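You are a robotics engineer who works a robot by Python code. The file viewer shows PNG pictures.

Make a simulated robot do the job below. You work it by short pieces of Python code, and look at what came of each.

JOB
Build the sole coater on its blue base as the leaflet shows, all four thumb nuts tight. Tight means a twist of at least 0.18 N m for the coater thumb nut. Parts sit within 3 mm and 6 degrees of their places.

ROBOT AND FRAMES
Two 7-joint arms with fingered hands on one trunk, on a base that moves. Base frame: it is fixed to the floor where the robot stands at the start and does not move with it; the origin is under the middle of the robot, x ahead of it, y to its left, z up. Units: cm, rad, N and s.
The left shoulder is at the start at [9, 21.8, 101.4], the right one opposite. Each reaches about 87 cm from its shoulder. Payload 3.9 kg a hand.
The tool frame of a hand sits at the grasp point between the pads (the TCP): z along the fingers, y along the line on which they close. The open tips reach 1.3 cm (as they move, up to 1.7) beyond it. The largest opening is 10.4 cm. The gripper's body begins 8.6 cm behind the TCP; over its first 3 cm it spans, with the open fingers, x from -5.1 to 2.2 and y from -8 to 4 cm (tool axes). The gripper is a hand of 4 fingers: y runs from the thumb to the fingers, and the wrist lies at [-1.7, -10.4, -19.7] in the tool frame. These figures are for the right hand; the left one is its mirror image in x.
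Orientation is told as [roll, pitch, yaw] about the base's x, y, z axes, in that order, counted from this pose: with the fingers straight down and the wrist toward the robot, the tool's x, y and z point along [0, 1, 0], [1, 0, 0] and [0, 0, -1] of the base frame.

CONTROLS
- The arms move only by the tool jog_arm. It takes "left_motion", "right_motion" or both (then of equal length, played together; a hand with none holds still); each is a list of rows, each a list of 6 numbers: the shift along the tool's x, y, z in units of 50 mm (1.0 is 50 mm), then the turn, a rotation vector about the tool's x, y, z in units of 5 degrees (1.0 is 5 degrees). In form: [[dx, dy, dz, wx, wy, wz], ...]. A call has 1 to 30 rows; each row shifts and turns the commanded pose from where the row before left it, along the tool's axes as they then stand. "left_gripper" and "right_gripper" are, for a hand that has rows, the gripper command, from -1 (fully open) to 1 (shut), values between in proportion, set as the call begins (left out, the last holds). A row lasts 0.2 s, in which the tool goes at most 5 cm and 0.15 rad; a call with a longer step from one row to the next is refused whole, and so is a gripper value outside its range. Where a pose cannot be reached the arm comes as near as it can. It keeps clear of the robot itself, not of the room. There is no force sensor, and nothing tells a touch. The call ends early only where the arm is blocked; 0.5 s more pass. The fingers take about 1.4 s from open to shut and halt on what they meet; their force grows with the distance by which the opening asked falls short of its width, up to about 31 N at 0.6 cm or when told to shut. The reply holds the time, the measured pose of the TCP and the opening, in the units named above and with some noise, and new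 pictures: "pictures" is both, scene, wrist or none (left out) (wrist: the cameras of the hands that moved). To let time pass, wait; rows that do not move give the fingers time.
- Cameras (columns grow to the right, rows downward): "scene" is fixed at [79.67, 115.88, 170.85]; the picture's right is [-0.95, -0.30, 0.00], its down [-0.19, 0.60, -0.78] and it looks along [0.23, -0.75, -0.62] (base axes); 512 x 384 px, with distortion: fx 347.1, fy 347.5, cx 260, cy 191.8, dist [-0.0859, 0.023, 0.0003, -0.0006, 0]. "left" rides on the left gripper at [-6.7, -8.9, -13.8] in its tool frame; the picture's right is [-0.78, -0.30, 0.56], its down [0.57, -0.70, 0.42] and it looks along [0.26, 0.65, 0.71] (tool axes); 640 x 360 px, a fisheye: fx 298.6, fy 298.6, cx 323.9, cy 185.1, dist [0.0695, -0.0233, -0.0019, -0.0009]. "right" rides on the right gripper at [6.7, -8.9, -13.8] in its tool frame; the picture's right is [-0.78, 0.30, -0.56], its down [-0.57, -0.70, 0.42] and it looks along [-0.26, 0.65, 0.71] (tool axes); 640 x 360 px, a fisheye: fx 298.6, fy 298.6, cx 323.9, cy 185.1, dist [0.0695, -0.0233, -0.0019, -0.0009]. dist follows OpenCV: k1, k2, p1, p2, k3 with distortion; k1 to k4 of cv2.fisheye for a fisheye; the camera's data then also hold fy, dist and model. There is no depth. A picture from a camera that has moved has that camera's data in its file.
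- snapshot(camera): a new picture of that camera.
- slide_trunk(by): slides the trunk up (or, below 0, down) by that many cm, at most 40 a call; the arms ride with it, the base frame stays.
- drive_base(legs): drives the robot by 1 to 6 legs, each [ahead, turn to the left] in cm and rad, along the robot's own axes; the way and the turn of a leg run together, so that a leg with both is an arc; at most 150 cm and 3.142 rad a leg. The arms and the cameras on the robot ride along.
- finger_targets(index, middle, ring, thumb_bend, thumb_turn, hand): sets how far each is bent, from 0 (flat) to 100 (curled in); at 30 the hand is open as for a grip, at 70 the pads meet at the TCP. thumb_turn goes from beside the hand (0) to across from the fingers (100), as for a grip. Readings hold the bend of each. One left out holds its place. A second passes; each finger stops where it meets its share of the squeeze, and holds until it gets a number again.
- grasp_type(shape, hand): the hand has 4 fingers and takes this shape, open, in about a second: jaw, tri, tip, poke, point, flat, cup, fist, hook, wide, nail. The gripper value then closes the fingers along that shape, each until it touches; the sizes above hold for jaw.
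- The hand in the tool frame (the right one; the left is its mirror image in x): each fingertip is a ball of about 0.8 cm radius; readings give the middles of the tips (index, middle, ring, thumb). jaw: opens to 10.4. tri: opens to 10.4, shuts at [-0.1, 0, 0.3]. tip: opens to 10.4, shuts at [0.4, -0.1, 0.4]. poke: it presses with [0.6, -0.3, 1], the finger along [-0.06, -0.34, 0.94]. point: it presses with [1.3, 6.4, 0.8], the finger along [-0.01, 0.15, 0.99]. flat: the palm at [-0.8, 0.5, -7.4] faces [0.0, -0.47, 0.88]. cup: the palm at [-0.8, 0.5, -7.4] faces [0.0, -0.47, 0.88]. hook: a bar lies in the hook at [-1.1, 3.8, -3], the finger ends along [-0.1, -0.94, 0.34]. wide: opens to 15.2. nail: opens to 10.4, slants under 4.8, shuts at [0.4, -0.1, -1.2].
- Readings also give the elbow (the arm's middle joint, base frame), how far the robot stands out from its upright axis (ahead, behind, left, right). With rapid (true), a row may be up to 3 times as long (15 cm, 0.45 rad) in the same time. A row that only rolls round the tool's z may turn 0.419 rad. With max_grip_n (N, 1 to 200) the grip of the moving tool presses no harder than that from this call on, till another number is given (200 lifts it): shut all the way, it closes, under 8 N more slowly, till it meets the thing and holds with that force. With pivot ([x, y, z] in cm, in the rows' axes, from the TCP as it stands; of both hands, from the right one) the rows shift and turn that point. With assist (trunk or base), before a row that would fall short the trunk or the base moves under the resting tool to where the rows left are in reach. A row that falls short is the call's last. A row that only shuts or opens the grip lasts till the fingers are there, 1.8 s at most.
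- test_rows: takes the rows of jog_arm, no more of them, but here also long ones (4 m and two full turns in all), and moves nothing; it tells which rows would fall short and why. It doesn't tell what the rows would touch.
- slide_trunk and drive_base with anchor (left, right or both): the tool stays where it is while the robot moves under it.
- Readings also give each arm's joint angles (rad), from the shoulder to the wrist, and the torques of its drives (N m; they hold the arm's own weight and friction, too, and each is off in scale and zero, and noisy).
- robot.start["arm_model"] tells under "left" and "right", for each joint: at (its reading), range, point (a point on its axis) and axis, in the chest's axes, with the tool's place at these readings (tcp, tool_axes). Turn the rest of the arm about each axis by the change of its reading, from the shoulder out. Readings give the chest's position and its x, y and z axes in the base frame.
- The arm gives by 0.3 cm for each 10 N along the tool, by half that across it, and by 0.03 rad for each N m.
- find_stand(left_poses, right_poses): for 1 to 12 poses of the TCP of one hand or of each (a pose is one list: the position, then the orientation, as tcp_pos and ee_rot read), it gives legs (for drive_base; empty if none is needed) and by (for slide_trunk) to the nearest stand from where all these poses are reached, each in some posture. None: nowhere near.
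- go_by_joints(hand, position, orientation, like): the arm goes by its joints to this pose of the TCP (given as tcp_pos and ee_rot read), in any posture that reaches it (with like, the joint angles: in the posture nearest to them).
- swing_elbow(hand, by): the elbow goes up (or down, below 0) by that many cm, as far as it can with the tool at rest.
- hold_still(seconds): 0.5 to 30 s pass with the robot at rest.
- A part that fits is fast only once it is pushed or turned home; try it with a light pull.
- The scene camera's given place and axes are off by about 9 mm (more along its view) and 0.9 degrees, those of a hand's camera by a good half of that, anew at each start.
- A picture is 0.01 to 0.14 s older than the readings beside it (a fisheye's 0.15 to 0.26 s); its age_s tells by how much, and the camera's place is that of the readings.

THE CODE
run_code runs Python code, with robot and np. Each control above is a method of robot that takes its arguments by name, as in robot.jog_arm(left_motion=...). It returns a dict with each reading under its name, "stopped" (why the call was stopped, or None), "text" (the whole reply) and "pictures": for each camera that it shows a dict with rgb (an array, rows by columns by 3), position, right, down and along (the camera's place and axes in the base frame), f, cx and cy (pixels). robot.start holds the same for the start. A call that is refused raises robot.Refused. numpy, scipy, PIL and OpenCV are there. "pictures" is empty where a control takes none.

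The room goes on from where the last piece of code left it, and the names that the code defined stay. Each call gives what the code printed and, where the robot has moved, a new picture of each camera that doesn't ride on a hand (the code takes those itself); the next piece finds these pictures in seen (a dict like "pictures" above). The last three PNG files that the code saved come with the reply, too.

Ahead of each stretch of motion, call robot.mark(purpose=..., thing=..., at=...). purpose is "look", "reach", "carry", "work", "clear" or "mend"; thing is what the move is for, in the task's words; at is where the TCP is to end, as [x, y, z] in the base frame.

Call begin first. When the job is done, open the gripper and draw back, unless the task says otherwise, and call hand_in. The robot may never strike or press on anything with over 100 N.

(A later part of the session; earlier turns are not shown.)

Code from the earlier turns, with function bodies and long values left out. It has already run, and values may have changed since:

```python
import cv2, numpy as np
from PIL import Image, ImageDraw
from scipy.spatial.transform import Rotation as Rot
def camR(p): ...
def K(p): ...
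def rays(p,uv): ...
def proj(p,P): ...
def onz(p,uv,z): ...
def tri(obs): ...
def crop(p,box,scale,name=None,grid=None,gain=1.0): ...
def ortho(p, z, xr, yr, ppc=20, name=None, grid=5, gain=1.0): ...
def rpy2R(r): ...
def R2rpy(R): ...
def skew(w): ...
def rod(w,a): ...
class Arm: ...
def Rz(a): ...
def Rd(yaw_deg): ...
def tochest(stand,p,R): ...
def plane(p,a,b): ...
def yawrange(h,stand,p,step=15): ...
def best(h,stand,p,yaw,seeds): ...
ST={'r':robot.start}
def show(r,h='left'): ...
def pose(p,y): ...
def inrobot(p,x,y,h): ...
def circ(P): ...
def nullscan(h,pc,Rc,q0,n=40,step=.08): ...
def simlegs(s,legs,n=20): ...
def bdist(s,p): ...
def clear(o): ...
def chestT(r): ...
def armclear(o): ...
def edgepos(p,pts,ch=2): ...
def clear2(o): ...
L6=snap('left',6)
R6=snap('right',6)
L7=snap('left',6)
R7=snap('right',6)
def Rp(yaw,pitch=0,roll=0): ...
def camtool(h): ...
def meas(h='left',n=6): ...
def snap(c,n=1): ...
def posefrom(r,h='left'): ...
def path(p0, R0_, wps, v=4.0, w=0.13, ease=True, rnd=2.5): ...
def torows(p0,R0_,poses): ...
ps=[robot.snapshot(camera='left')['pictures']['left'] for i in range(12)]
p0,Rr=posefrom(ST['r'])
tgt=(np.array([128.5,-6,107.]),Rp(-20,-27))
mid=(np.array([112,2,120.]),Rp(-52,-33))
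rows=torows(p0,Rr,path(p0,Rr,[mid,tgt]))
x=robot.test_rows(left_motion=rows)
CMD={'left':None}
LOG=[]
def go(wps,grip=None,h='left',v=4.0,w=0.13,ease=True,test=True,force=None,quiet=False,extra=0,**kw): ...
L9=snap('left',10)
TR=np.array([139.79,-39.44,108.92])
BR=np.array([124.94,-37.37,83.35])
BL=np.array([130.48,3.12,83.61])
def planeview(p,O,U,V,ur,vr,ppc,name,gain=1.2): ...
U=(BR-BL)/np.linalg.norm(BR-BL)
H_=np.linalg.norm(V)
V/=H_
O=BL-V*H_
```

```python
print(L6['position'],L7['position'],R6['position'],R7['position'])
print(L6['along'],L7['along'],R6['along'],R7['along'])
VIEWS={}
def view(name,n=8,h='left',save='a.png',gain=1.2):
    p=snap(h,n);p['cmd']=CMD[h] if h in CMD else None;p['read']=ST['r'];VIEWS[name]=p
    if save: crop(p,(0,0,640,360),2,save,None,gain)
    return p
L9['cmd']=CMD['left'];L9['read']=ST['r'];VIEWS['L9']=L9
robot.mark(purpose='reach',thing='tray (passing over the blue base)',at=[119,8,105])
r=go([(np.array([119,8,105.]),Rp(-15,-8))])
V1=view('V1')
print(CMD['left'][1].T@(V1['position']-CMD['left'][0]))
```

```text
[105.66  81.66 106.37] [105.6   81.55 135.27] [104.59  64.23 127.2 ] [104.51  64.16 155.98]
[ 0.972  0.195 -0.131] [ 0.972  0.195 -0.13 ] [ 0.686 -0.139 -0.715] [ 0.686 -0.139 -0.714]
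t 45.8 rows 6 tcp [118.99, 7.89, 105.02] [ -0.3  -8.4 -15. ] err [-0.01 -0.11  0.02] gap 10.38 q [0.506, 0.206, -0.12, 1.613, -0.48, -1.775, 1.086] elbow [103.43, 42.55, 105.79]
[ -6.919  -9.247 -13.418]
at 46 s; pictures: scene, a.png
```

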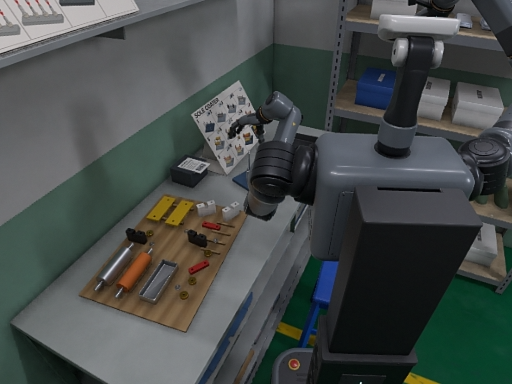

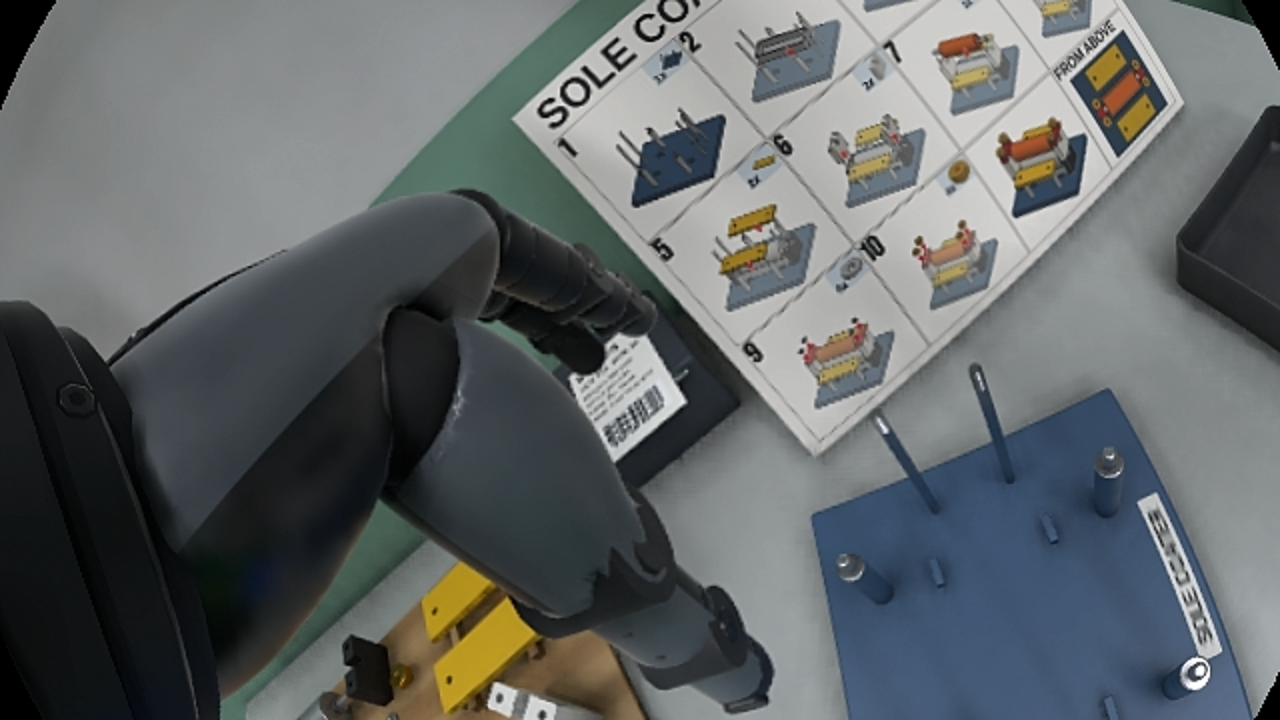

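```python
r=robot.swing_elbow(hand='left',by=13);show(r);print(r['left_elbow'])
robot.mark(purpose='reach',thing='tray (passing the blue base)',at=[118,17,104])
r=go([(np.array([118,17,104.]),Rp(-62,0))])
V2=view('V2')
print(CMD['left'][1].T@(V2['position']-CMD['left'][0]))
```

```text
t 47.5 stopped None | base [71.38, 60.12, -1.32] chest [71.61, 59.89, 128.71]
left [119.02, 7.91, 105.0] [  0.     -8.308 -14.782] gap 10.38 jaw q [0.742, 0.983, -0.82, 1.803, 0.431, -1.822, 1.784]
[119.52, 45.23, 118.35]
t 49.6 rows 8 tcp [117.95, 17.02, 104.03] [  0.2  -0.3 -61.8] err [-0.05  0.02  0.03] gap 10.38 q [0.243, 1.581, -0.525, 2.239, 0.768, -1.038, 1.244] elbow [124.18, 60.47, 128.35]
[ -6.878  -9.003 -13.49 ]
at 50 s; pictures: scene, a.png
```

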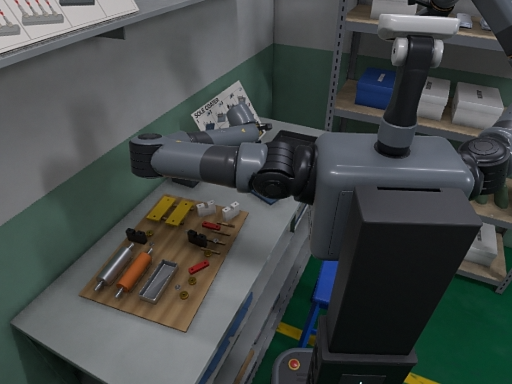

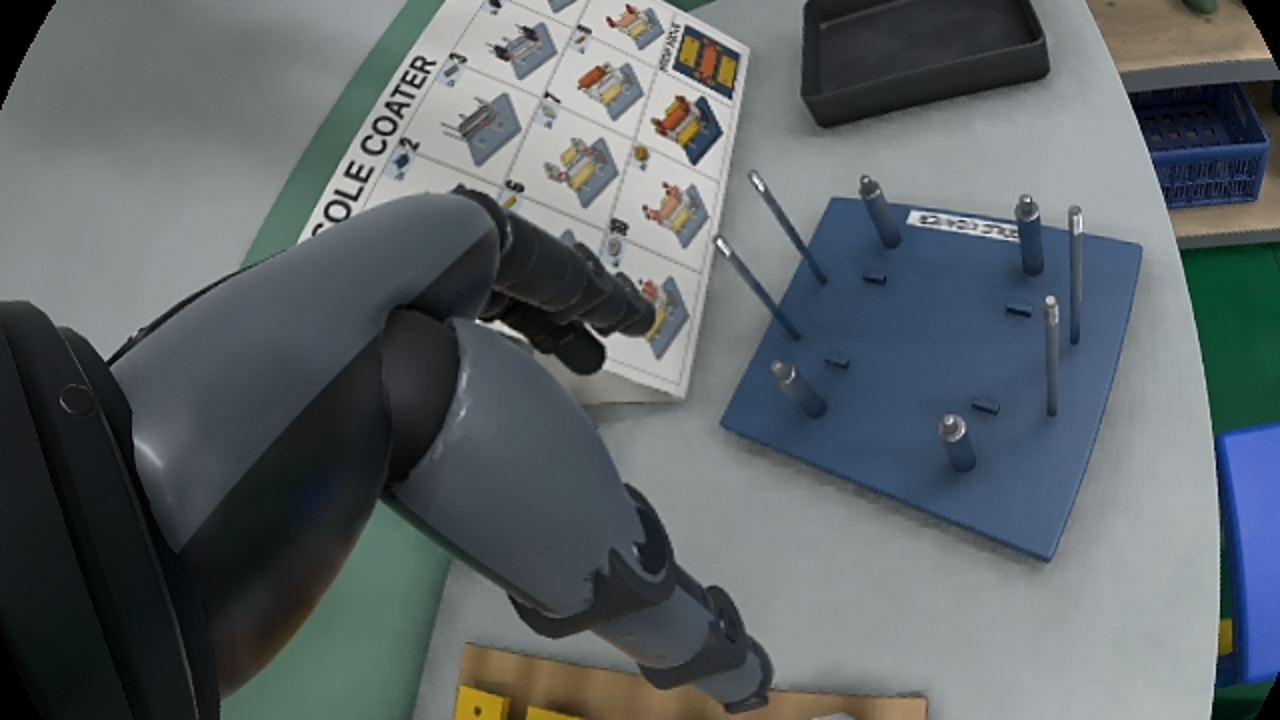

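```python
crop(V2,(350,75,470,225),9,'a.png',10,1.5)
crop(V2,(455,85,585,290),6.5,'b.png',10,1.5)
crop(V1,(395,170,635,360),6,'c.png',10,1.5)
```

```text
at 50 s; pictures: a.png, b.png, c.png
```

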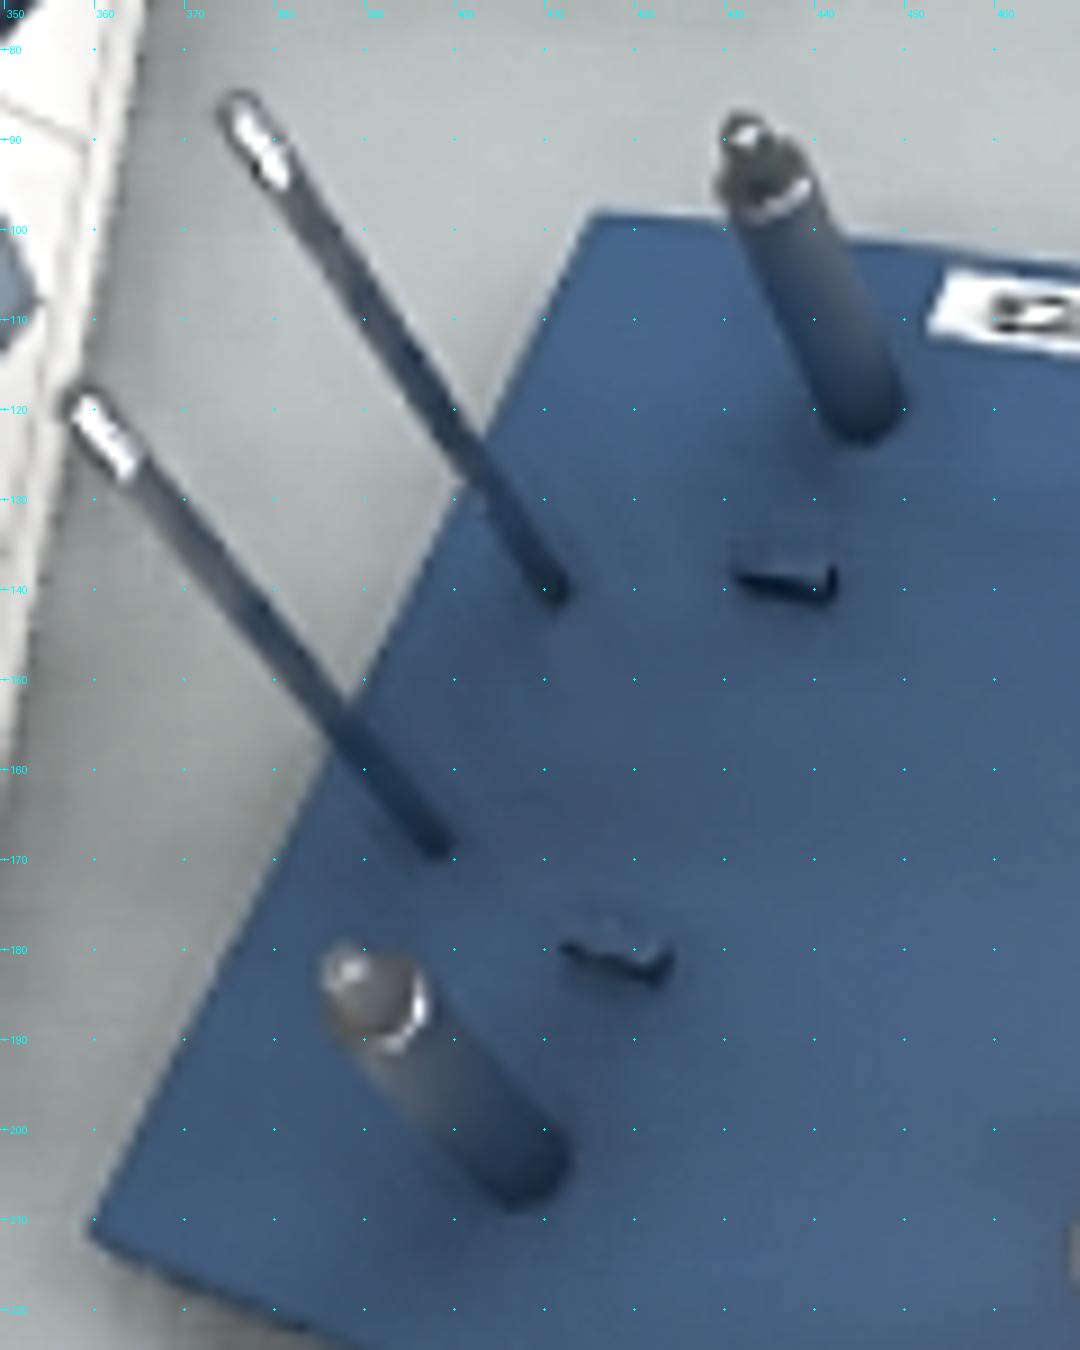

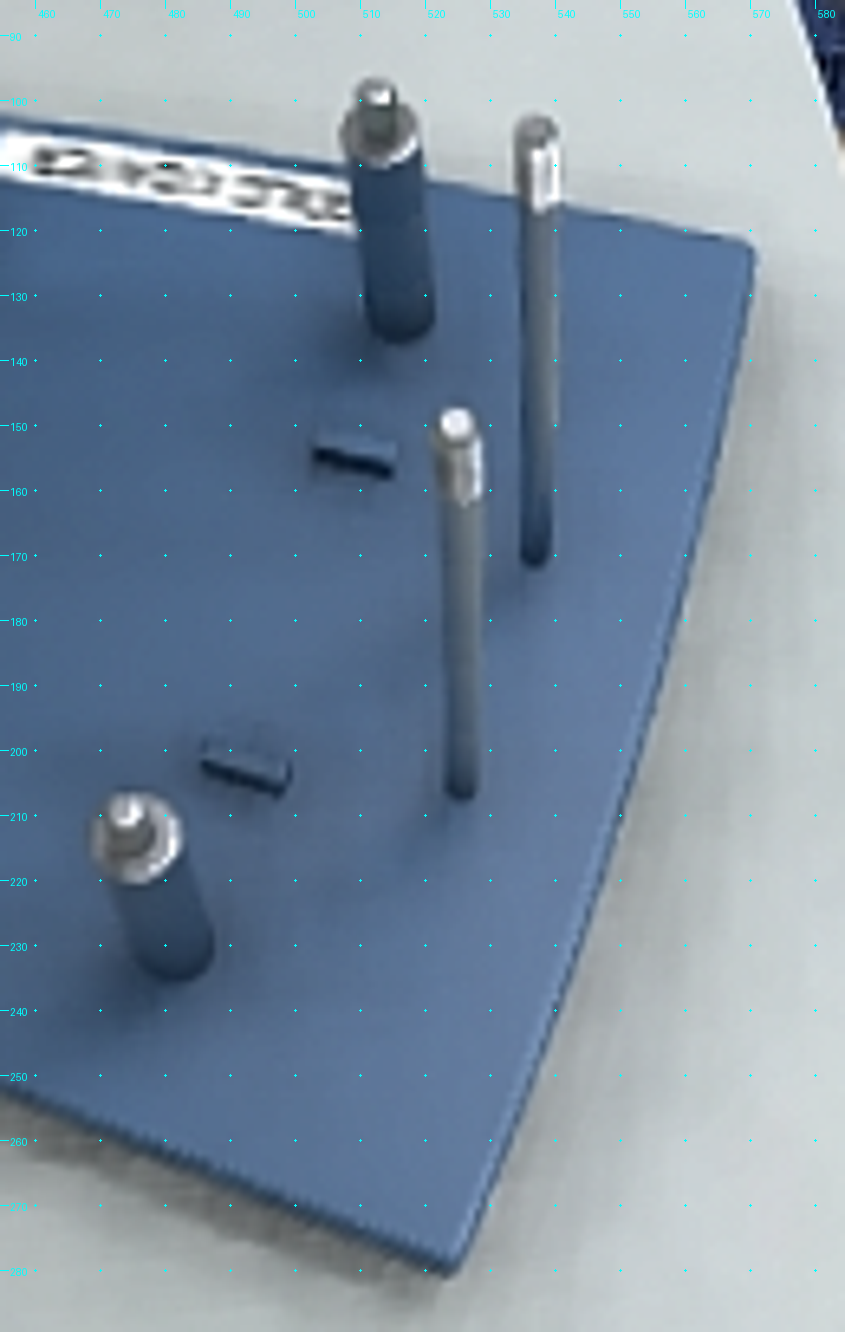

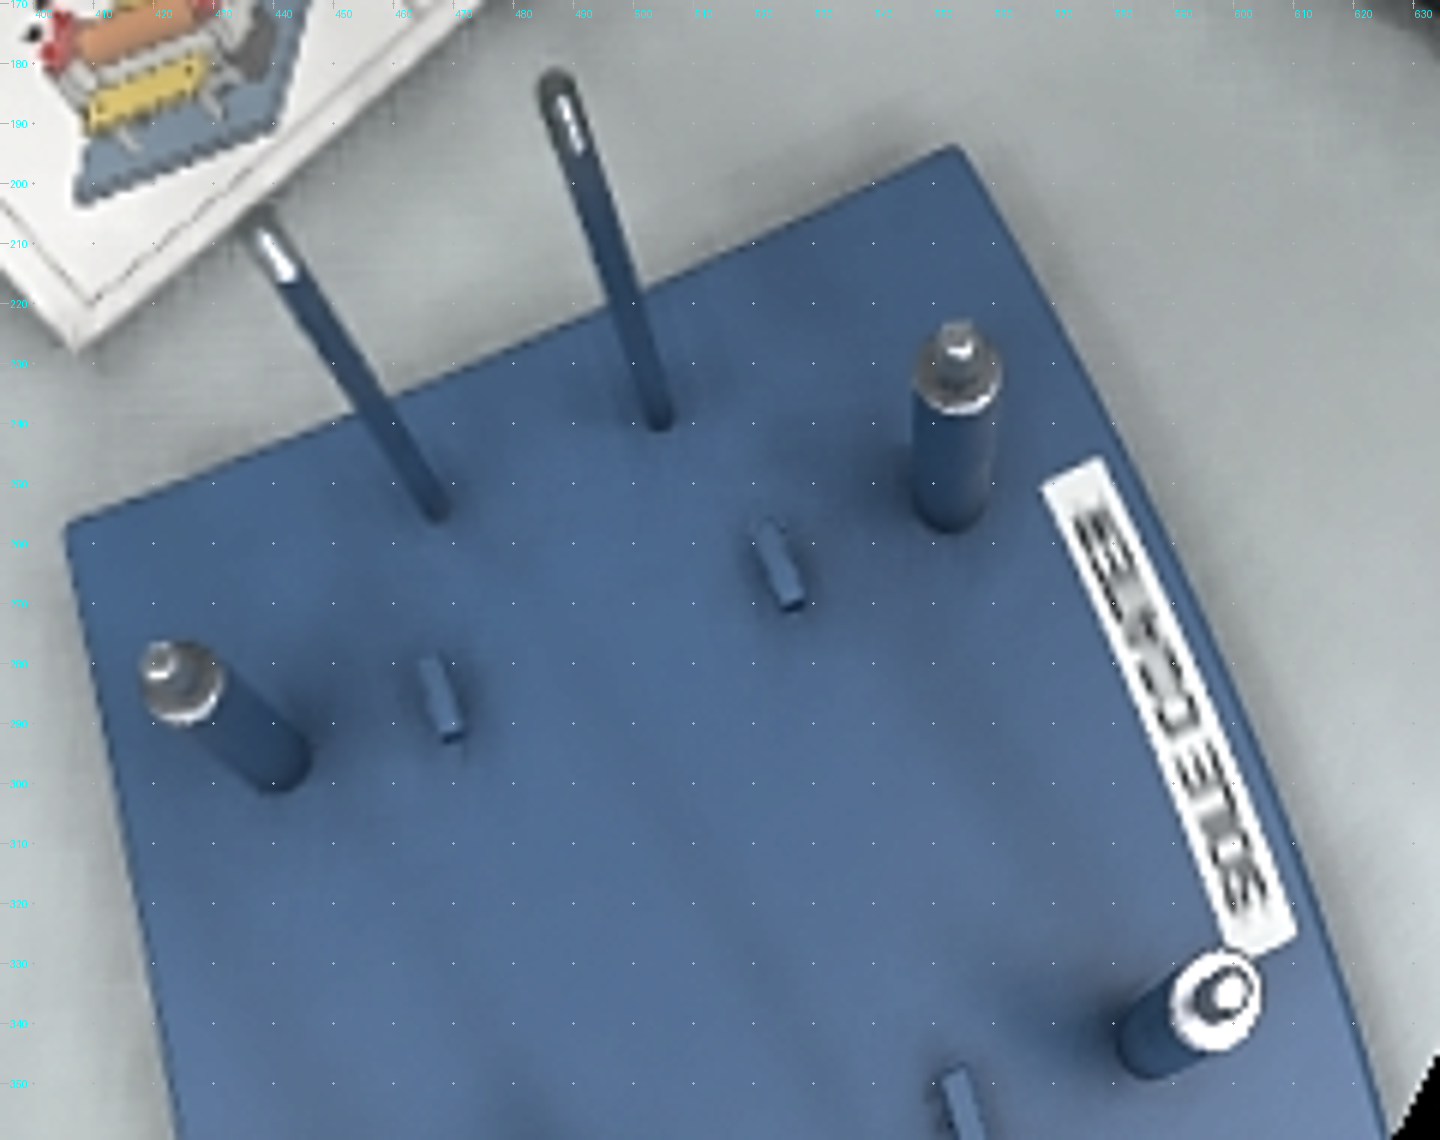

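```python
ba=r'''
from scipy.optimize import least_squares
def gray(p): return cv2.cvtColor(p['rgb'],cv2.COLOR_RGB2GRAY).astype(np.float32)
def patch(p,X,U,V,half,res,g=None):
    t=np.arange(-half,half+1)*res;A,B=np.meshgrid(t,t)
    uv=proj(p,X+A[...,None]*U+B[...,None]*V).astype(np.float32)
    if uv[...,0].min()<2 or uv[...,0].max()>p['rgb'].shape[1]-3 or uv[...,1].min()<2 or uv[...,1].max()>p['rgb'].shape[0]-3: return None
    return cv2.remap(gray(p) if g is None else g,uv[...,0],uv[...,1],cv2.INTER_CUBIC)
def matchplane(pa,pb,Xs,U,V,half=16,srch=14,res=0.08,thr=0.88,minstd=10):
    out={};ga,gb=gray(pa),gray(pb)
    for i,X in enumerate(Xs):
        a=patch(pa,X,U,V,half,res,ga);b=patch(pb,X,U,V,half+srch,res,gb)
        if a is None or b is None or a.std()<minstd: continue
        a=cv2.GaussianBlur(a,(0,0),1.0);b=cv2.GaussianBlur(b,(0,0),1.0)
        gx,gy=np.gradient(a);ev=np.linalg.eigvalsh([[(gx*gx).mean(),(gx*gy).mean()],[(gx*gy).mean(),(gy*gy).mean()]])
        if ev[0]<0.2*ev[1]: continue
        c=cv2.matchTemplate(b,a,cv2.TM_CCOEFF_NORMED);j,k=np.unravel_index(c.argmax(),c.shape)
        if c[j,k]<thr or j in(0,2*srch) or k in(0,2*srch): continue
        dj=.5*(c[j-1,k]-c[j+1,k])/(c[j-1,k]-2*c[j,k]+c[j+1,k]);dk=.5*(c[j,k-1]-c[j,k+1])/(c[j,k-1]-2*c[j,k]+c[j,k+1])
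        out[i]=(proj(pa,X),proj(pb,X+(k+dk-srch)*res*U+(j+dj-srch)*res*V))
    return out
def corr(p,d):
    q=dict(p);R=camR(p);q['position']=np.array(p['position'])+R@d[:3];R=R@Rot.from_rotvec(d[3:6]).as_matrix()
    q['right'],q['down'],q['along']=R.T;return q
def overlay(p,polys,box,scale,name=None,gain=1.4,grid=10,pts=None):
    im=crop(p,box,scale,None,grid,gain);d=ImageDraw.Draw(im)
    for item in polys:
        P,col=item if isinstance(item,tuple) else (item,(255,0,255))
        uv=(proj(p,np.array(P))-box[:2]+.5)*scale
        d.line([tuple(x) for x in uv],fill=col)
    if pts is not None:
        for P in pts:
            u,v=(proj(p,np.array(P))-box[:2]+.5)*scale;d.line([(u-5,v),(u+5,v)],fill=(0,255,0));d.line([(u,v-5),(u,v+5)],fill=(0,255,0))
    if name: im.save(name)
    return im
def ring(c,r,ax=(0,0,1),n=25):
    ax=np.array(ax,float);a=np.cross(ax,[1,0.3,0.1]);a/=np.linalg.norm(a);b=np.cross(ax,a)/np.linalg.norm(ax);t=np.linspace(0,2*np.pi,n)
    return np.array(c)+r*(np.cos(t)[:,None]*a+np.sin(t)[:,None]*b)
def seg(a,b,n=8): return np.linspace(np.array(a,float),np.array(b,float),n)
def boxlines(c,R,half):
    out=[];c=np.array(c,float);half=np.array(half,float)
    for k in range(3):
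        for s1 in(-1,1):
            for s2 in(-1,1):
                a=np.zeros(3);a[(k+1)%3]=s1;a[(k+2)%3]=s2;b=a.copy();a[k]=-1;b[k]=1
                out.append(seg(c+R@(a*half),c+R@(b*half)))
    return out
'''
open('ba.py','w').write(ba);exec(ba)
OBS=[] # (view,key,uv,sigma)
def add(v,d,s=0.5):
    for k,uv in d.items(): OBS.append((v,k,np.array(uv,float),s))
add('V2',{('tip',1,-1):(375.9,85.9),('sfoot',1,-1):(410.8,140.1),('tip',1,1):(358.7,118.9),('sfoot',1,1):(397.8,168.2),('sh',1,-1):(434.3,94.3),('pin',1,-1):(431.9,88.7),('pfoot',1,-1):(445.7,119.5),('sh',1,1):(391.5,185.6),('pin',1,1):(387.8,181.9),('pfoot',1,1):(407.5,203.6),('cor',1,-1):(415.4,97.9),('cor',1,1):(359.2,210.9),
('tip',-1,-1):(537.1,104.5),('sfoot',-1,-1):(536.8,170.0),('tip',-1,1):(524.7,149.4),('sfoot',-1,1):(525.4,205.6),('sh',-1,-1):(512.8,104.8),('pin',-1,-1):(512.3,98.8),('pfoot',-1,-1):(515.9,132.7),('sh',-1,1):(475.6,213.3),('pin',-1,1):(474.2,209.1),('pfoot',-1,1):(481.3,229.7),('cor',-1,-1):(570.5,121.9),('cor',-1,1):(524.2,278.7)})
add('V1',{('tip',1,-1):(487.2,183.5),('sfoot',1,-1):(504.3,239.2),('tip',1,1):(437.7,206.5),('sfoot',1,1):(467.2,254.2),('sh',1,-1):(554.0,231.8),('pin',1,-1):(554.2,225.7),('pfoot',1,-1):(552.8,252.5),('sh',1,1):(424.8,283.3),('pin',1,1):(421.3,279.5),('pfoot',1,1):(440.5,296.0),('sh',-1,-1):(597.3,336.3),('pin',-1,-1):(599.2,335.2),('pfoot',-1,-1):(586.5,343.2),('cor',1,-1):(554.0,193.3),('cor',1,1):(405.2,256.8)})
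Xs=[O+u*U+v*V for u in np.arange(2,41,2.6) for v in np.arange(1,29,2.6)]
m1=matchplane(V1,L9,Xs,U,V);m2=matchplane(V1,V2,Xs,U,V);print(len(m1),len(m2))
FREE={}
for nm,m in(('L9',m1),('V2',m2)):
    for i,(a,b) in m.items():
        k='lf%d'%i
        if k not in FREE: FREE[k]=Xs[i].copy();add('V1',{k:a},0.3)
        add(nm,{k:b},0.3)
MP=dict(x=112.4,y=2.4,z=84.,yaw=-27.5,sa=8.3,sb=2.3,sh=12.,pa=4.8,pb=6.2,ph=5.5,pinh=6.3,ca=11.,cb=9.7)
def cpt(M,u,v,w=0.):
    return np.array([M['x'],M['y'],M['z']])+Rz(np.radians(M['yaw']))@[u,v,w]
def mpoint(M,k):
    n,a,b=k
    u,v,w={'tip':('sa','sb','sh'),'sfoot':('sa','sb',0),'sh':('pa','pb','ph'),'pin':('pa','pb','pinh'),'pfoot':('pa','pb',0),'cor':('ca','cb',0)}[n]
    return cpt(M,a*M[u],b*M[v],M[w] if w else 0)
CAL=np.zeros(6);VD={}
def bundle(sp=0.04,sr=0.0012,verbose=True):
    global CAL,MP
    vs=sorted({o[0] for o in OBS});fk=list(FREE);mk=list(MP)
    x0=np.r_[CAL,[MP[k] for k in mk],np.concatenate([VD.get(v,np.zeros(6)) for v in vs]),np.concatenate([FREE[k] for k in fk])]
    byv={v:[o for o in OBS if o[0]==v] for v in vs};n0=6+len(mk);n1=n0+6*len(vs);fi={k:i for i,k in enumerate(fk)}
    def f(x,split=False):
        M=dict(zip(mk,x[6:n0]));F=x[n1:].reshape(-1,3);out=[x[:3]/0.35,x[3:6]/0.007];det={};cache={}
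        for i,v in enumerate(vs):
            d=x[n0+6*i:n0+6*i+6];p=corr(corr(VIEWS[v],x[:6]),d)
            P=[]
            for o in byv[v]:
                if isinstance(o[1],tuple):
                    if o[1] not in cache: cache[o[1]]=mpoint(M,o[1])
                    P.append(cache[o[1]])
                else: P.append(F[fi[o[1]]])
            e=proj(p,np.array(P))-np.array([o[2] for o in byv[v]]);det[v]=e
            out+=[(e/np.array([o[3] for o in byv[v]])[:,None]).ravel(),d[:3]/sp,d[3:]/sr]
        return det if split else np.concatenate(out)
    s=least_squares(f,x0,loss='soft_l1',f_scale=1.5,x_scale='jac',max_nfev=25)
    x=s.x;CAL=x[:6];MP=dict(zip(mk,x[6:n0]))
    for i,v in enumerate(vs): VD[v]=x[n0+6*i:n0+6*i+6]
    for k,X in zip(fk,x[n1:].reshape(-1,3)): FREE[k]=X
    cov=np.linalg.pinv(s.jac.T@s.jac);sd=np.sqrt(np.diag(cov))
    if verbose:
        print('CAL',CAL[:3],np.degrees(CAL[3:]),'sd',sd[:3],np.degrees(sd[3:6]));print({k:(round(v,2),round(e,2)) for (k,v),e in zip([(k,float(v)) for k,v in MP.items()],map(float,sd[6:n0]))})
        for v,e in f(x,True).items(): print(v,len(e),'rms %.2f max %.2f'%(np.sqrt((e**2).mean()),np.abs(e).max()),VD[v][:3],np.degrees(VD[v][3:]))
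    return f(x,True)
det=bundle()
def C(v):
    p=VIEWS[v] if isinstance(v,str) else v
    q=corr(p,CAL)
    return corr(q,VD[v]) if isinstance(v,str) and v in VD else q
```

```text
52 50
CAL [-0.477 -0.237 -0.304] [-0.519  0.331 -0.312] sd [0.326 0.212 0.209] [0.185 0.177 0.215]
{'x': (112.14, 0.15), 'y': (2.3, 0.15), 'z': (83.7, 0.63), 'yaw': (-27.33, 0.28), 'sa': (8.86, 0.08), 'sb': (2.34, 0.03), 'sh': (11.94, 0.12), 'pa': (5.11, 0.05), 'pb': (6.72, 0.06), 'ph': (5.6, 0.08), 'pinh': (6.7, 0.09), 'ca': (11.57, 0.11), 'cb': (10.03, 0.09)}
L9 52 rms 0.06 max 0.23 [ 0.004 -0.001 -0.025] [0.029 0.046 0.611]
V1 74 rms 0.16 max 0.71 [-0.023 -0.03  -0.013] [ 0.041 -0.    -0.207]
V2 74 rms 0.19 max 0.61 [0.014 0.028 0.038] [-0.117 -0.035 -0.018]
at 50 s; pictures: none, as the robot has not moved
```

```python
def rel(v):
    p=VIEWS[v];pc,Rc_=p['cmd'];pr,Rr_=posefrom(p['read'])
    return Rc_.T@(p['position']-pc),Rc_.T@camR(p),Rr_.T@(p['position']-pr),Rr_.T@camR(p)
Rm0=rel('V2')[1]
for v in VIEWS:
    a,b,c_,d=rel(v);print(v,a,np.degrees(Rot.from_matrix(Rm0.T@b).as_rotvec()),c_,np.degrees(Rot.from_matrix(Rm0.T@d).as_rotvec()),VIEWS[v]['age_s'])
a=robot.snapshot(camera='left')['pictures']['left'];b=robot.snapshot(camera='left')['pictures']['left']
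print(np.abs(a['rgb'].astype(int)-b['rgb']).mean(),a['position'],V2['position'],a['age_s'],V2['age_s'])
r=robot.hold_still(seconds=0.5);ST['r']=r
V2b=view('V2b',save=None);print(V2b['position'],V2b['along'],V2['along'],V2b['age_s'],r['left_tcp_pos'],r['left_ee_rot'])
m=matchplane(V2,V2b,Xs,U,V);d=np.array([b-a for a,b in m.values()]);print(d.mean(0),d.std(0))
```

```text
L9 [ -6.729  -9.303 -13.64 ] [-0.123  0.125  0.015] [ -6.722  -9.061 -13.498] [-0.188  0.258  0.134] 0.251
V1 [ -6.919  -9.247 -13.418] [ 0.098  0.159 -0.139] [ -6.869  -9.175 -13.435] [-0.288  0.223  0.187] 0.244
V2 [ -6.878  -9.003 -13.49 ] [0. 0. 0.] [ -6.775  -8.916 -13.525] [-0.072  0.361  0.091] 0.226
1.309029224537037 [107.7   21.72 117.49] [107.7   21.72 117.49] 0.226 0.226
[107.9   21.57 117.45] [ 0.542 -0.448 -0.711] [ 0.541 -0.45  -0.71 ] 0.233 [117.96, 16.99, 104.04] [0.001, -0.003, -1.08]
[-0.338 -0.855] [0.16 0.27]
at 50 s; pictures: scene
```

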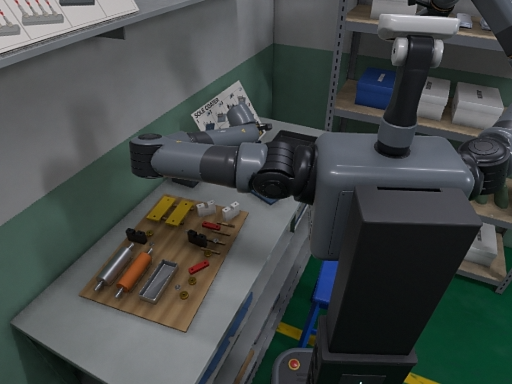

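```python
prev=V2b
for nm in('V2c','V2d'):
    r=robot.hold_still(seconds=0.5);ST['r']=r
    q=view(nm,save=None);print(q['position'],q['along'],q['right'],r['left_tcp_pos'],r['left_ee_rot'],r['left_joint angles'],r['chest position'])
    m=matchplane(prev,q,Xs,U,V);d=np.array([b-a for a,b in m.values()]);print(d.mean(0),d.std(0));prev=q
for v in('V2','V2b','V2c','V2d'):
    a,b,c_,d=rel(v);print(v,a,np.degrees(Rot.from_matrix(Rm0.T@b).as_rotvec()),c_,np.degrees(Rot.from_matrix(Rm0.T@d).as_rotvec()),VIEWS[v]['age_s'])
```

```text
[107.9   21.56 117.45] [ 0.542 -0.448 -0.711] [-0.822 -0.108 -0.559] [117.96, 16.98, 104.04] [0.001, -0.003, -1.08] [0.244, 1.58, -0.525, 2.238, 0.768, -1.04, 1.244] [71.66, 59.84, 128.88]
[0.184 0.044] [0.087 0.057]
[107.9   21.56 117.45] [ 0.542 -0.448 -0.711] [-0.822 -0.108 -0.559] [117.96, 16.98, 104.04] [0.001, -0.003, -1.08] [0.244, 1.58, -0.525, 2.238, 0.768, -1.04, 1.244] [71.66, 59.84, 128.88]
[-0.     0.014] [0.042 0.037]
V2 [ -6.878  -9.003 -13.49 ] [0. 0. 0.] [ -6.775  -8.916 -13.525] [-0.072  0.361  0.091] 0.226
V2b [ -6.772  -8.777 -13.45 ] [-0.118 -0.057 -0.15 ] [ -6.7    -8.741 -13.443] [-0.167  0.133 -0.056] 0.233
V2c [ -6.777  -8.768 -13.45 ] [-0.117 -0.066 -0.162] [ -6.7    -8.741 -13.443] [-0.167  0.124 -0.067] 0.241
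V2d [ -6.777  -8.768 -13.45 ] [-0.12  -0.065 -0.167] [ -6.7    -8.741 -13.443] [-0.169  0.125 -0.072] 0.249
at 51 s; pictures: scene
```

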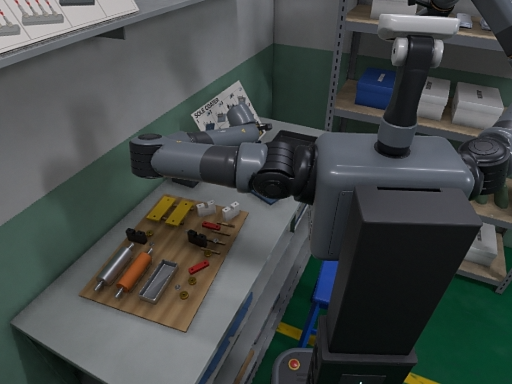

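```python
MT=np.mean([rel(v)[2] for v in('L9','V1','V2','V2c')],0);MR=Rot.from_matrix([rel(v)[3] for v in('L9','V1','V2','V2c')]).mean().as_matrix()
print(MT,MR.T)
def fuse(p):
    if 'raw' not in p: p['raw']={k:p[k] for k in('position','right','down','along')}
    raw=p['raw'];Rc_=camR(raw)@MR.T;pc=raw['position']-Rc_@MT
    pr,Rr_=posefrom(p['read']);pm,Rm=p['cmd']
    free=np.linalg.norm(pm-pr)<0.3
    wr=[.45,.4,.15] if free else [.55,.45,0]
    R=Rot.from_matrix([Rc_,Rr_,Rm]).mean(weights=wr).as_matrix()
    t=(.2*pc+.6*pr+.2*pm) if free else (.25*pc+.75*pr)
    p['tool']=(t,R);p['position']=t+R@MT;p['right'],p['down'],p['along']=(R@MR).T
    return p
for v in VIEWS: fuse(VIEWS[v])
def view(name,n=8,h='left',save='a.png',gain=1.2,settle=True):
    if settle: ST['r']=robot.hold_still(seconds=0.5)
    p=snap(h,n);p['cmd']=CMD[h];p['read']=ST['r'];VIEWS[name]=fuse(p)
    if save: crop(p,(0,0,640,360),2,save,None,gain)
    return p
def transfer(va,vb):
    ga,gb=gray(VIEWS[va]),gray(VIEWS[vb]);o=[x for x in OBS if x[0]==va]
    P=np.float32([x[2] for x in o]).reshape(-1,1,2)
    Q,st,err=cv2.calcOpticalFlowPyrLK(ga.astype(np.uint8),gb.astype(np.uint8),P,None,winSize=(15,15),maxLevel=1)
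    for x,q,s_ in zip(o,Q[:,0],st[:,0]):
        if s_: OBS.append((vb,x[1],q.astype(float),x[3]))
transfer('V2','V2c');OBS[:]=[o for o in OBS if o[0]!='V2'];VD.pop('V2')
SIG={'L9':3.,'V1':2.5}
src=r'''
def bundle(sp=0.06,sr=0.002,verbose=True,fixM=()):
    global CAL,MP
    vs=sorted({o[0] for o in OBS});fk=[k for k in FREE if any(o[1]==k for o in OBS)];mk=[k for k in MP]
    x0=np.r_[CAL,[MP[k] for k in mk],np.concatenate([VD.get(v,np.zeros(6)) for v in vs]),np.concatenate([FREE[k] for k in fk])]
    byv={v:[o for o in OBS if o[0]==v] for v in vs};n0=6+len(mk);n1=n0+6*len(vs);fi={k:i for i,k in enumerate(fk)}
    UV={v:np.array([o[2] for o in byv[v]]) for v in vs};SG={v:np.array([o[3] for o in byv[v]])[:,None] for v in vs}
    def f(x,split=False):
        M=dict(zip(mk,x[6:n0]));F=x[n1:].reshape(-1,3);out=[(x[:3]-CAL0)/0.3,x[3:6]/0.007];det={}
        Rm=Rz(np.radians(M['yaw']));c0=np.array([M['x'],M['y'],M['z']])
        for i,v in enumerate(vs):
            d=x[n0+6*i:n0+6*i+6];p=corr(corr(VIEWS[v],x[:6]),d)
            P=np.array([c0+Rm@mloc(M,o[1]) if isinstance(o[1],tuple) else F[fi[o[1]]] for o in byv[v]])
            e=proj(p,P)-UV[v];det[v]=e;k=SIG.get(v,1.)
            en=(e/SG[v]).ravel();en=np.sign(en)*np.sqrt(2*2.25*(np.sqrt(1+en**2/2.25)-1))
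            dt=d[:3]+np.cross(d[3:],TCPc)
            out+=[en,dt/sp/k,d[3:]/sr/k]
        for P,uv,s_ in TOOLOBS:
            out.append((proj(corr(TOOLCAM,x[:6]),P)-uv)/s_)
        return det if split else np.concatenate(out)
    from scipy.sparse import lil_matrix
    m=len(f(x0));S=lil_matrix((m,len(x0)));S[:,:6]=1;row=6
    for i,v in enumerate(vs):
        n=len(byv[v]);S[row:row+2*n+6,n0+6*i:n0+6*i+6]=1
        for j,o in enumerate(byv[v]):
            if isinstance(o[1],tuple): S[row+2*j:row+2*j+2,6:n0]=1
            else: S[row+2*j:row+2*j+2,n1+3*fi[o[1]]:n1+3*fi[o[1]]+3]=1
        row+=2*n+6
    from scipy.optimize._numdiff import approx_derivative,group_columns
    S=S.tocsr();g=group_columns(S);x=x0.copy()
    for it in range(12):
        r_=f(x);J=approx_derivative(f,x,method='2-point',abs_step=1e-6,f0=r_,sparsity=(S,g)).toarray()
        H=J.T@J+1e-4*np.eye(len(x));dx=-np.linalg.solve(H,J.T@r_);a=1.
        while a>.01 and (f(x+a*dx)**2).sum()>(r_**2).sum(): a/=2
        x=x+a*dx
        if np.abs(a*dx[:n1]).max()<1e-3: break
    CAL=x[:6];MP=dict(zip(mk,map(float,x[6:n0])))
    for i,v in enumerate(vs): VD[v]=x[n0+6*i:n0+6*i+6]
    for k,X in zip(fk,x[n1:].reshape(-1,3)): FREE[k]=X
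    sd=np.sqrt(np.diag(np.linalg.inv(H)))
    if verbose:
        print('CAL',CAL[:3],np.degrees(CAL[3:]),'sd',sd[:3],np.degrees(sd[3:6]),'cam in tool',MT+MR@CAL[:3]);print({k:(round(v,2),round(float(e),2)) for (k,v),e in zip(MP.items(),sd[6:n0])})
        for v,e in f(x,True).items(): print(v,len(e),'rms %.2f max %.2f'%(np.sqrt((e**2).mean()),np.abs(e).max()),'tcp shift',camR(VIEWS[v])@(VD[v][:3]+np.cross(VD[v][3:],TCPc)),np.degrees(VD[v][3:]))
    return f(x,True)
def mloc(M,k):
    n,a,b=k
    u,v,w={'tip':('sa','sb','sh'),'sfoot':('sa','sb',0),'sh':('pa','pb','ph'),'pin':('pa','pb','pinh'),'pfoot':('pa','pb',0),'cor':('ca','cb',0)}[n]
    return np.array([a*M[u],b*M[v],M[w] if w else 0.])
'''
exec(src)
TCPc=MR.T@(-MT);CAL0=MR.T@(np.array([-6.7,-8.9,-13.8])-MT)*.5
TOOLCAM=dict(V2);TOOLCAM['position']=MT;TOOLCAM['right'],TOOLCAM['down'],TOOLCAM['along']=MR.T;TOOLOBS=[]
det=bundle()
def toolcam(p):
    q=corr(TOOLCAM,CAL);q['rgb']=p['rgb'];return q
def ballrings(q,tips,r=.8): return [ring(t,r,(np.array(t)-q['position'])/np.linalg.norm(np.array(t)-q['position'])) for t in tips]
q=toolcam(VIEWS['V2c']);tips=ST['r']['left_fingertips']
overlay(q,ballrings(q,tips),(260,110,350,200),10,'a.png',2.0);overlay(q,ballrings(q,tips),(310,270,410,360),10,'b.png',2.0)
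```

```text
[ -6.766  -8.973 -13.475] [[-0.776 -0.297  0.557]
 [ 0.573 -0.701  0.424]
 [ 0.265  0.648  0.714]]
CAL [-0.313  0.064 -0.204] [-0.428  0.265 -0.162] sd [0.256 0.233 0.24 ] [0.201 0.19  0.233] cam in tool [ -6.541  -9.058 -13.769]
{'x': (112.19, 0.22), 'y': (2.39, 0.22), 'z': (83.42, 0.52), 'yaw': (-27.5, 0.31), 'sa': (8.89, 0.09), 'sb': (2.34, 0.03), 'sh': (11.96, 0.14), 'pa': (5.12, 0.05), 'pb': (6.73, 0.07), 'ph': (5.61, 0.09), 'pinh': (6.71, 0.09), 'ca': (11.62, 0.12), 'cb': (10.07, 0.11)}
L9 52 rms 0.06 max 0.16 tcp shift [-0.128  0.038  0.144] [0.168 0.152 0.513]
V1 74 rms 0.15 max 0.70 tcp shift [-0.045 -0.079  0.083] [ 0.085  0.1   -0.281]
V2c 74 rms 0.20 max 0.88 tcp shift [ 0.021  0.008 -0.029] [-0.06  -0.003 -0.027]
at 51 s; pictures: a.png, b.png
```

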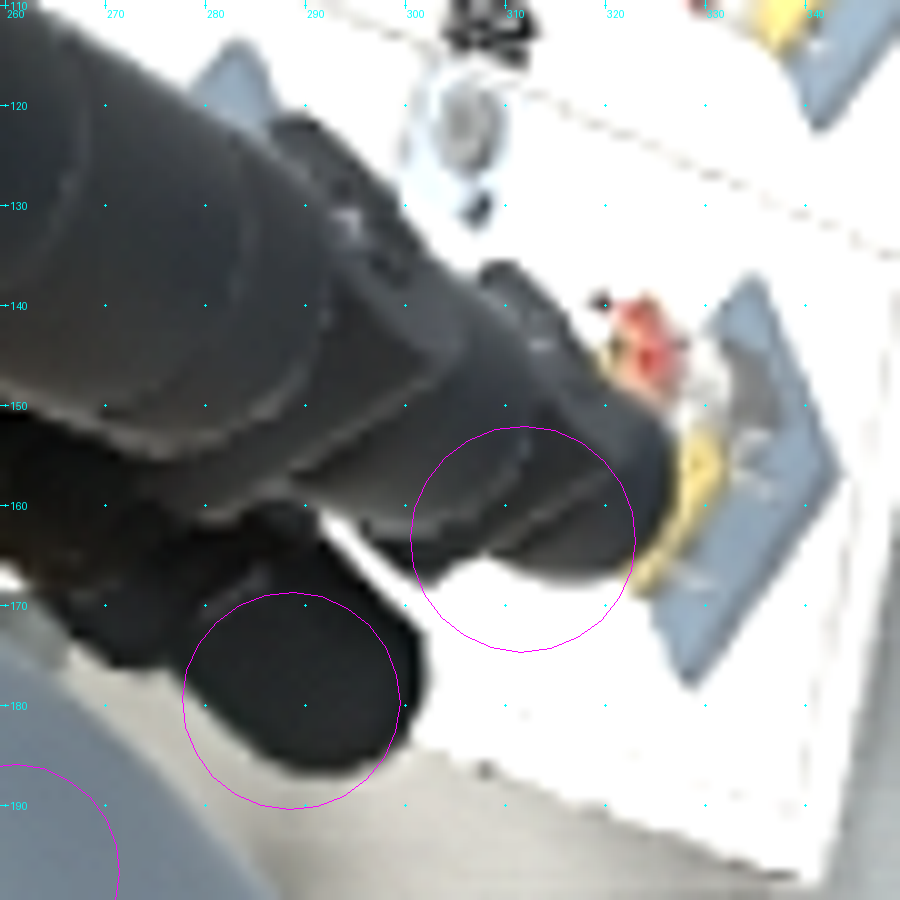

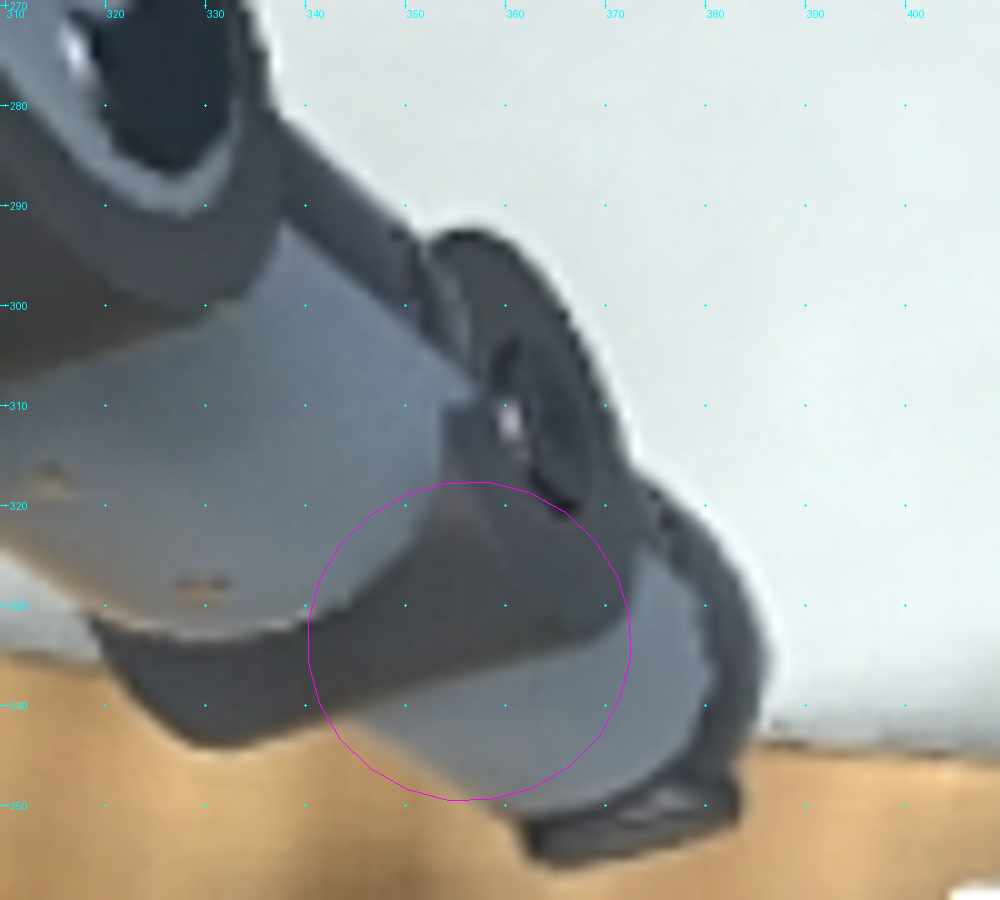

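```python
robot.mark(purpose='reach',thing='tray',at=[127,50,104])
r=go([(np.array([127,50,104.]),Rp(-25,0))])
V3=view('V3')
ortho(C('V3'),83,(108,155),(18,80),20,'b.png',5,1.3)
```

```text
NOT RUN: left hand would fall short: row 7, 8, 9, 10 (row 7: the arm would meet the robot's body; short by 2.7 cm and 0.052 rad; another posture of the arm reaches the last pose; with assist the robot looks for a place from which the rows are in reach)
left fingertips at the last pose, as now bent (base frame): [[131.8, 46.4, 103.6], [132.9, 48.4, 103.5], [133.9, 50.6, 103.9], [121.5, 52.5, 103.8]]
at 52 s; pictures: scene, a.png, b.png
```

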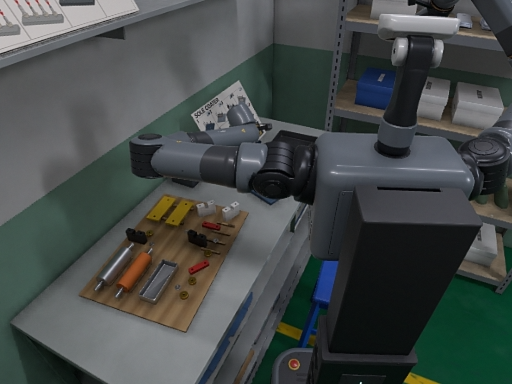

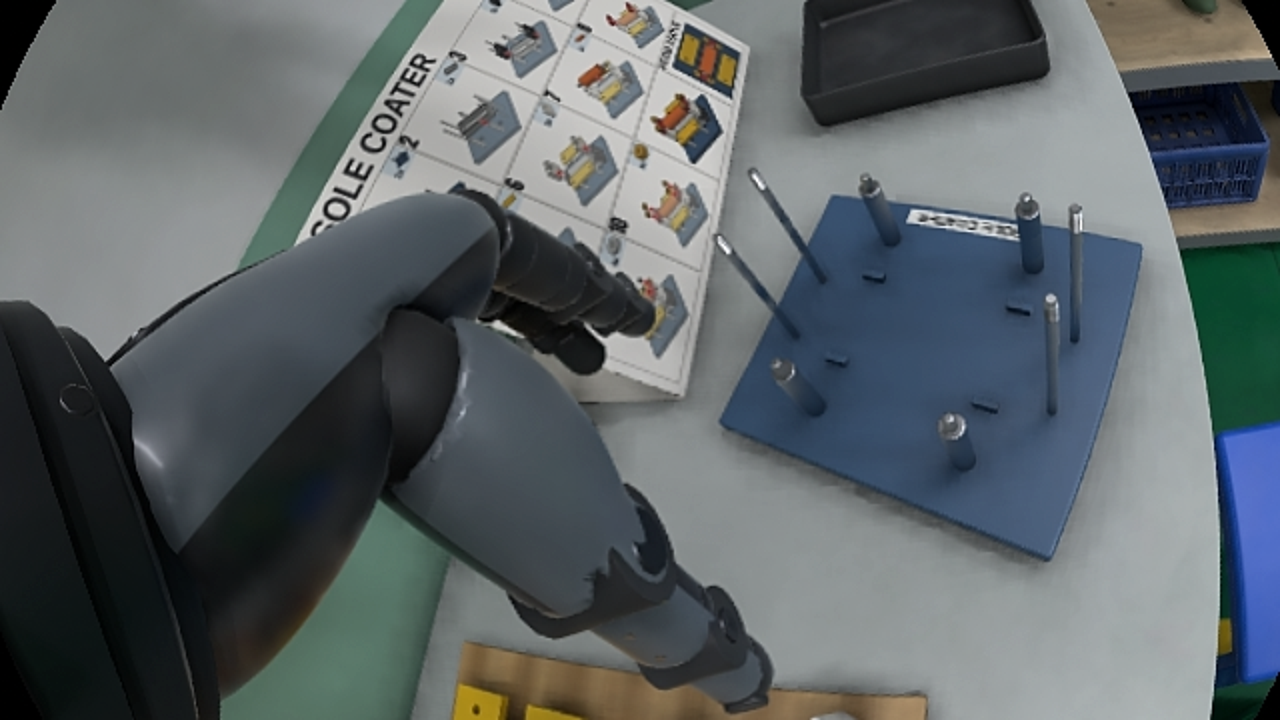

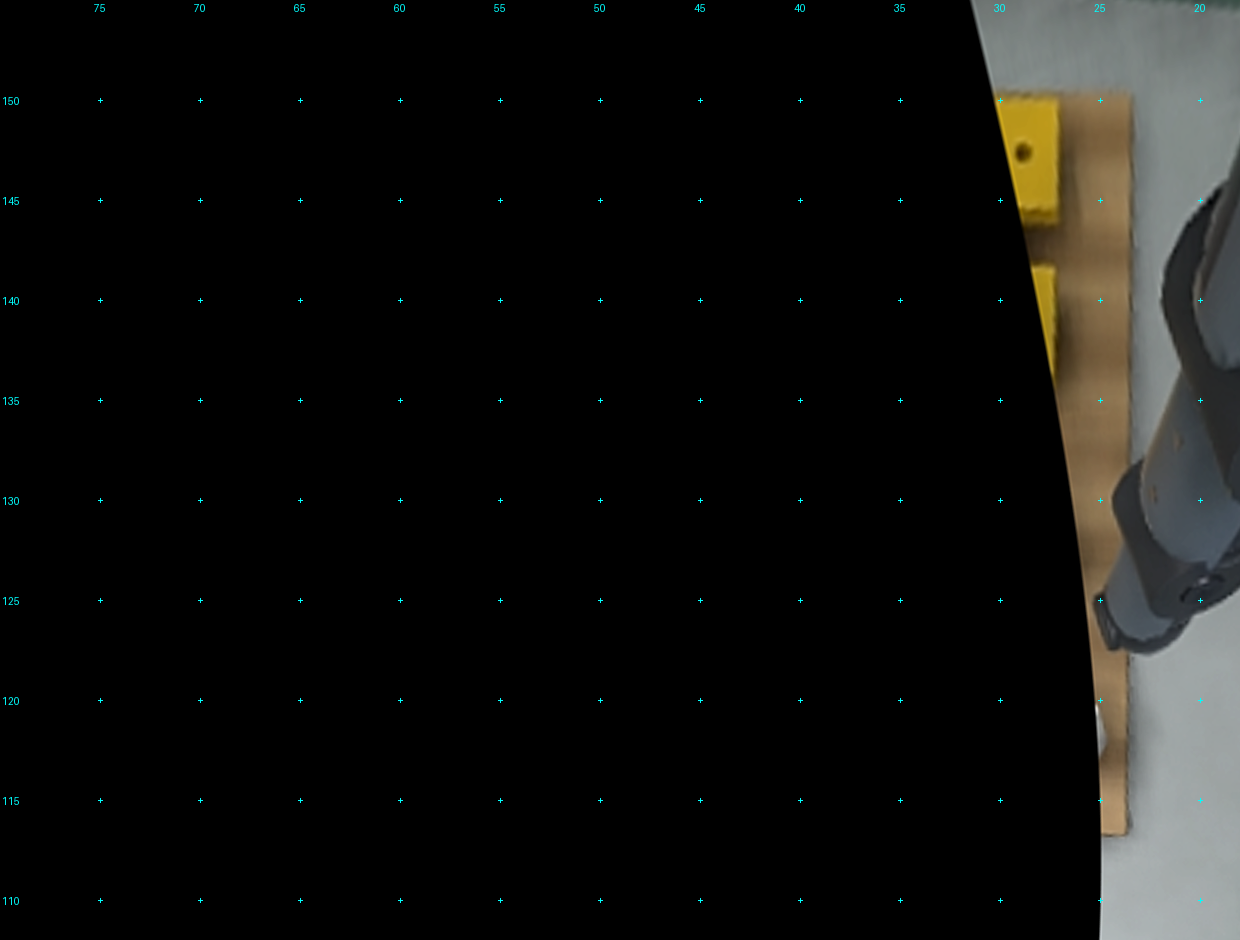

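```python
VIEWS['V2e']=VIEWS.pop('V3')
def tst(wps,start=None,h='left',short=True):
    p0,Rr=CMD[h];rows=torows(p0,Rr,[(np.array(a,float),b) for a,b in wps])
    t=robot.test_rows(**{h+'_motion':rows})['text'].split('\n')[0]
    return 'ok' if 'every row' in t else t[27:190]
def W(x,y,z,yaw,pitch=0): return (np.array([x,y,z],float),Rp(yaw,pitch))
T={'tray':[W(130,35,98,-30),W(131,62,95,0),W(130,62,85,0)],
'tray2':[W(136,35,98,-30),W(136,55,96,-10),W(130,62,92,0),W(130,62,85,0)],
'steel':[W(140,35,98,-30),W(146,62,96,0),W(146,62,85,0)],
'orange':[W(140,35,98,-30),W(139,62,96,0),W(139,62,85,0)],
'plate':[W(146,33,96,0),W(146,33,84,0)],
'plate2':[W(138,33,96,0),W(138,33,84,0)],
'blk1':[W(146,48,97,-90),W(146,48,86,-90)],
'blk1b':[W(146,48,97,0),W(146,48,86,0)],
'blk2':[W(125,44,97,-90),W(125,44,86,-90)],
'blk2b':[W(125,44,95,0),W(125,44,86,0)],
'white':[W(120,28,97,35),W(120,28,86,35)],
'whiteb':[W(120,28,97,-50),W(120,28,86,-50)],
'whitec':[W(120,28,97,-140),W(120,28,86,-140)],
'cap':[W(120,40,95,-80),W(120,54,92,-50),W(120,54,83,-50)],
'nut':[W(120,40,95,-80),W(120,65,92,-100),W(120,65,83,-100)],
'nutb':[W(120,40,95,-60),W(120,65,92,-60),W(120,65,83,-60)],
}
for k,w_ in T.items(): print(k,tst(w_))
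```

```text
tray ok
tray2 ok
steel ok
orange ok
plate ok
plate2 ok
blk1 ok
blk1b ok
blk2 ok
blk2b ok
white ok
whiteb ok
whitec ok
cap ok
nut ok
nutb  row 2, 3 (row 2: joint 2, 7 at its end (1 is at the shoulder); short by 13.8 cm and 0.0 rad; another posture of the arm reaches the last pose; with assist the rob
at 52 s; pictures: scene
```

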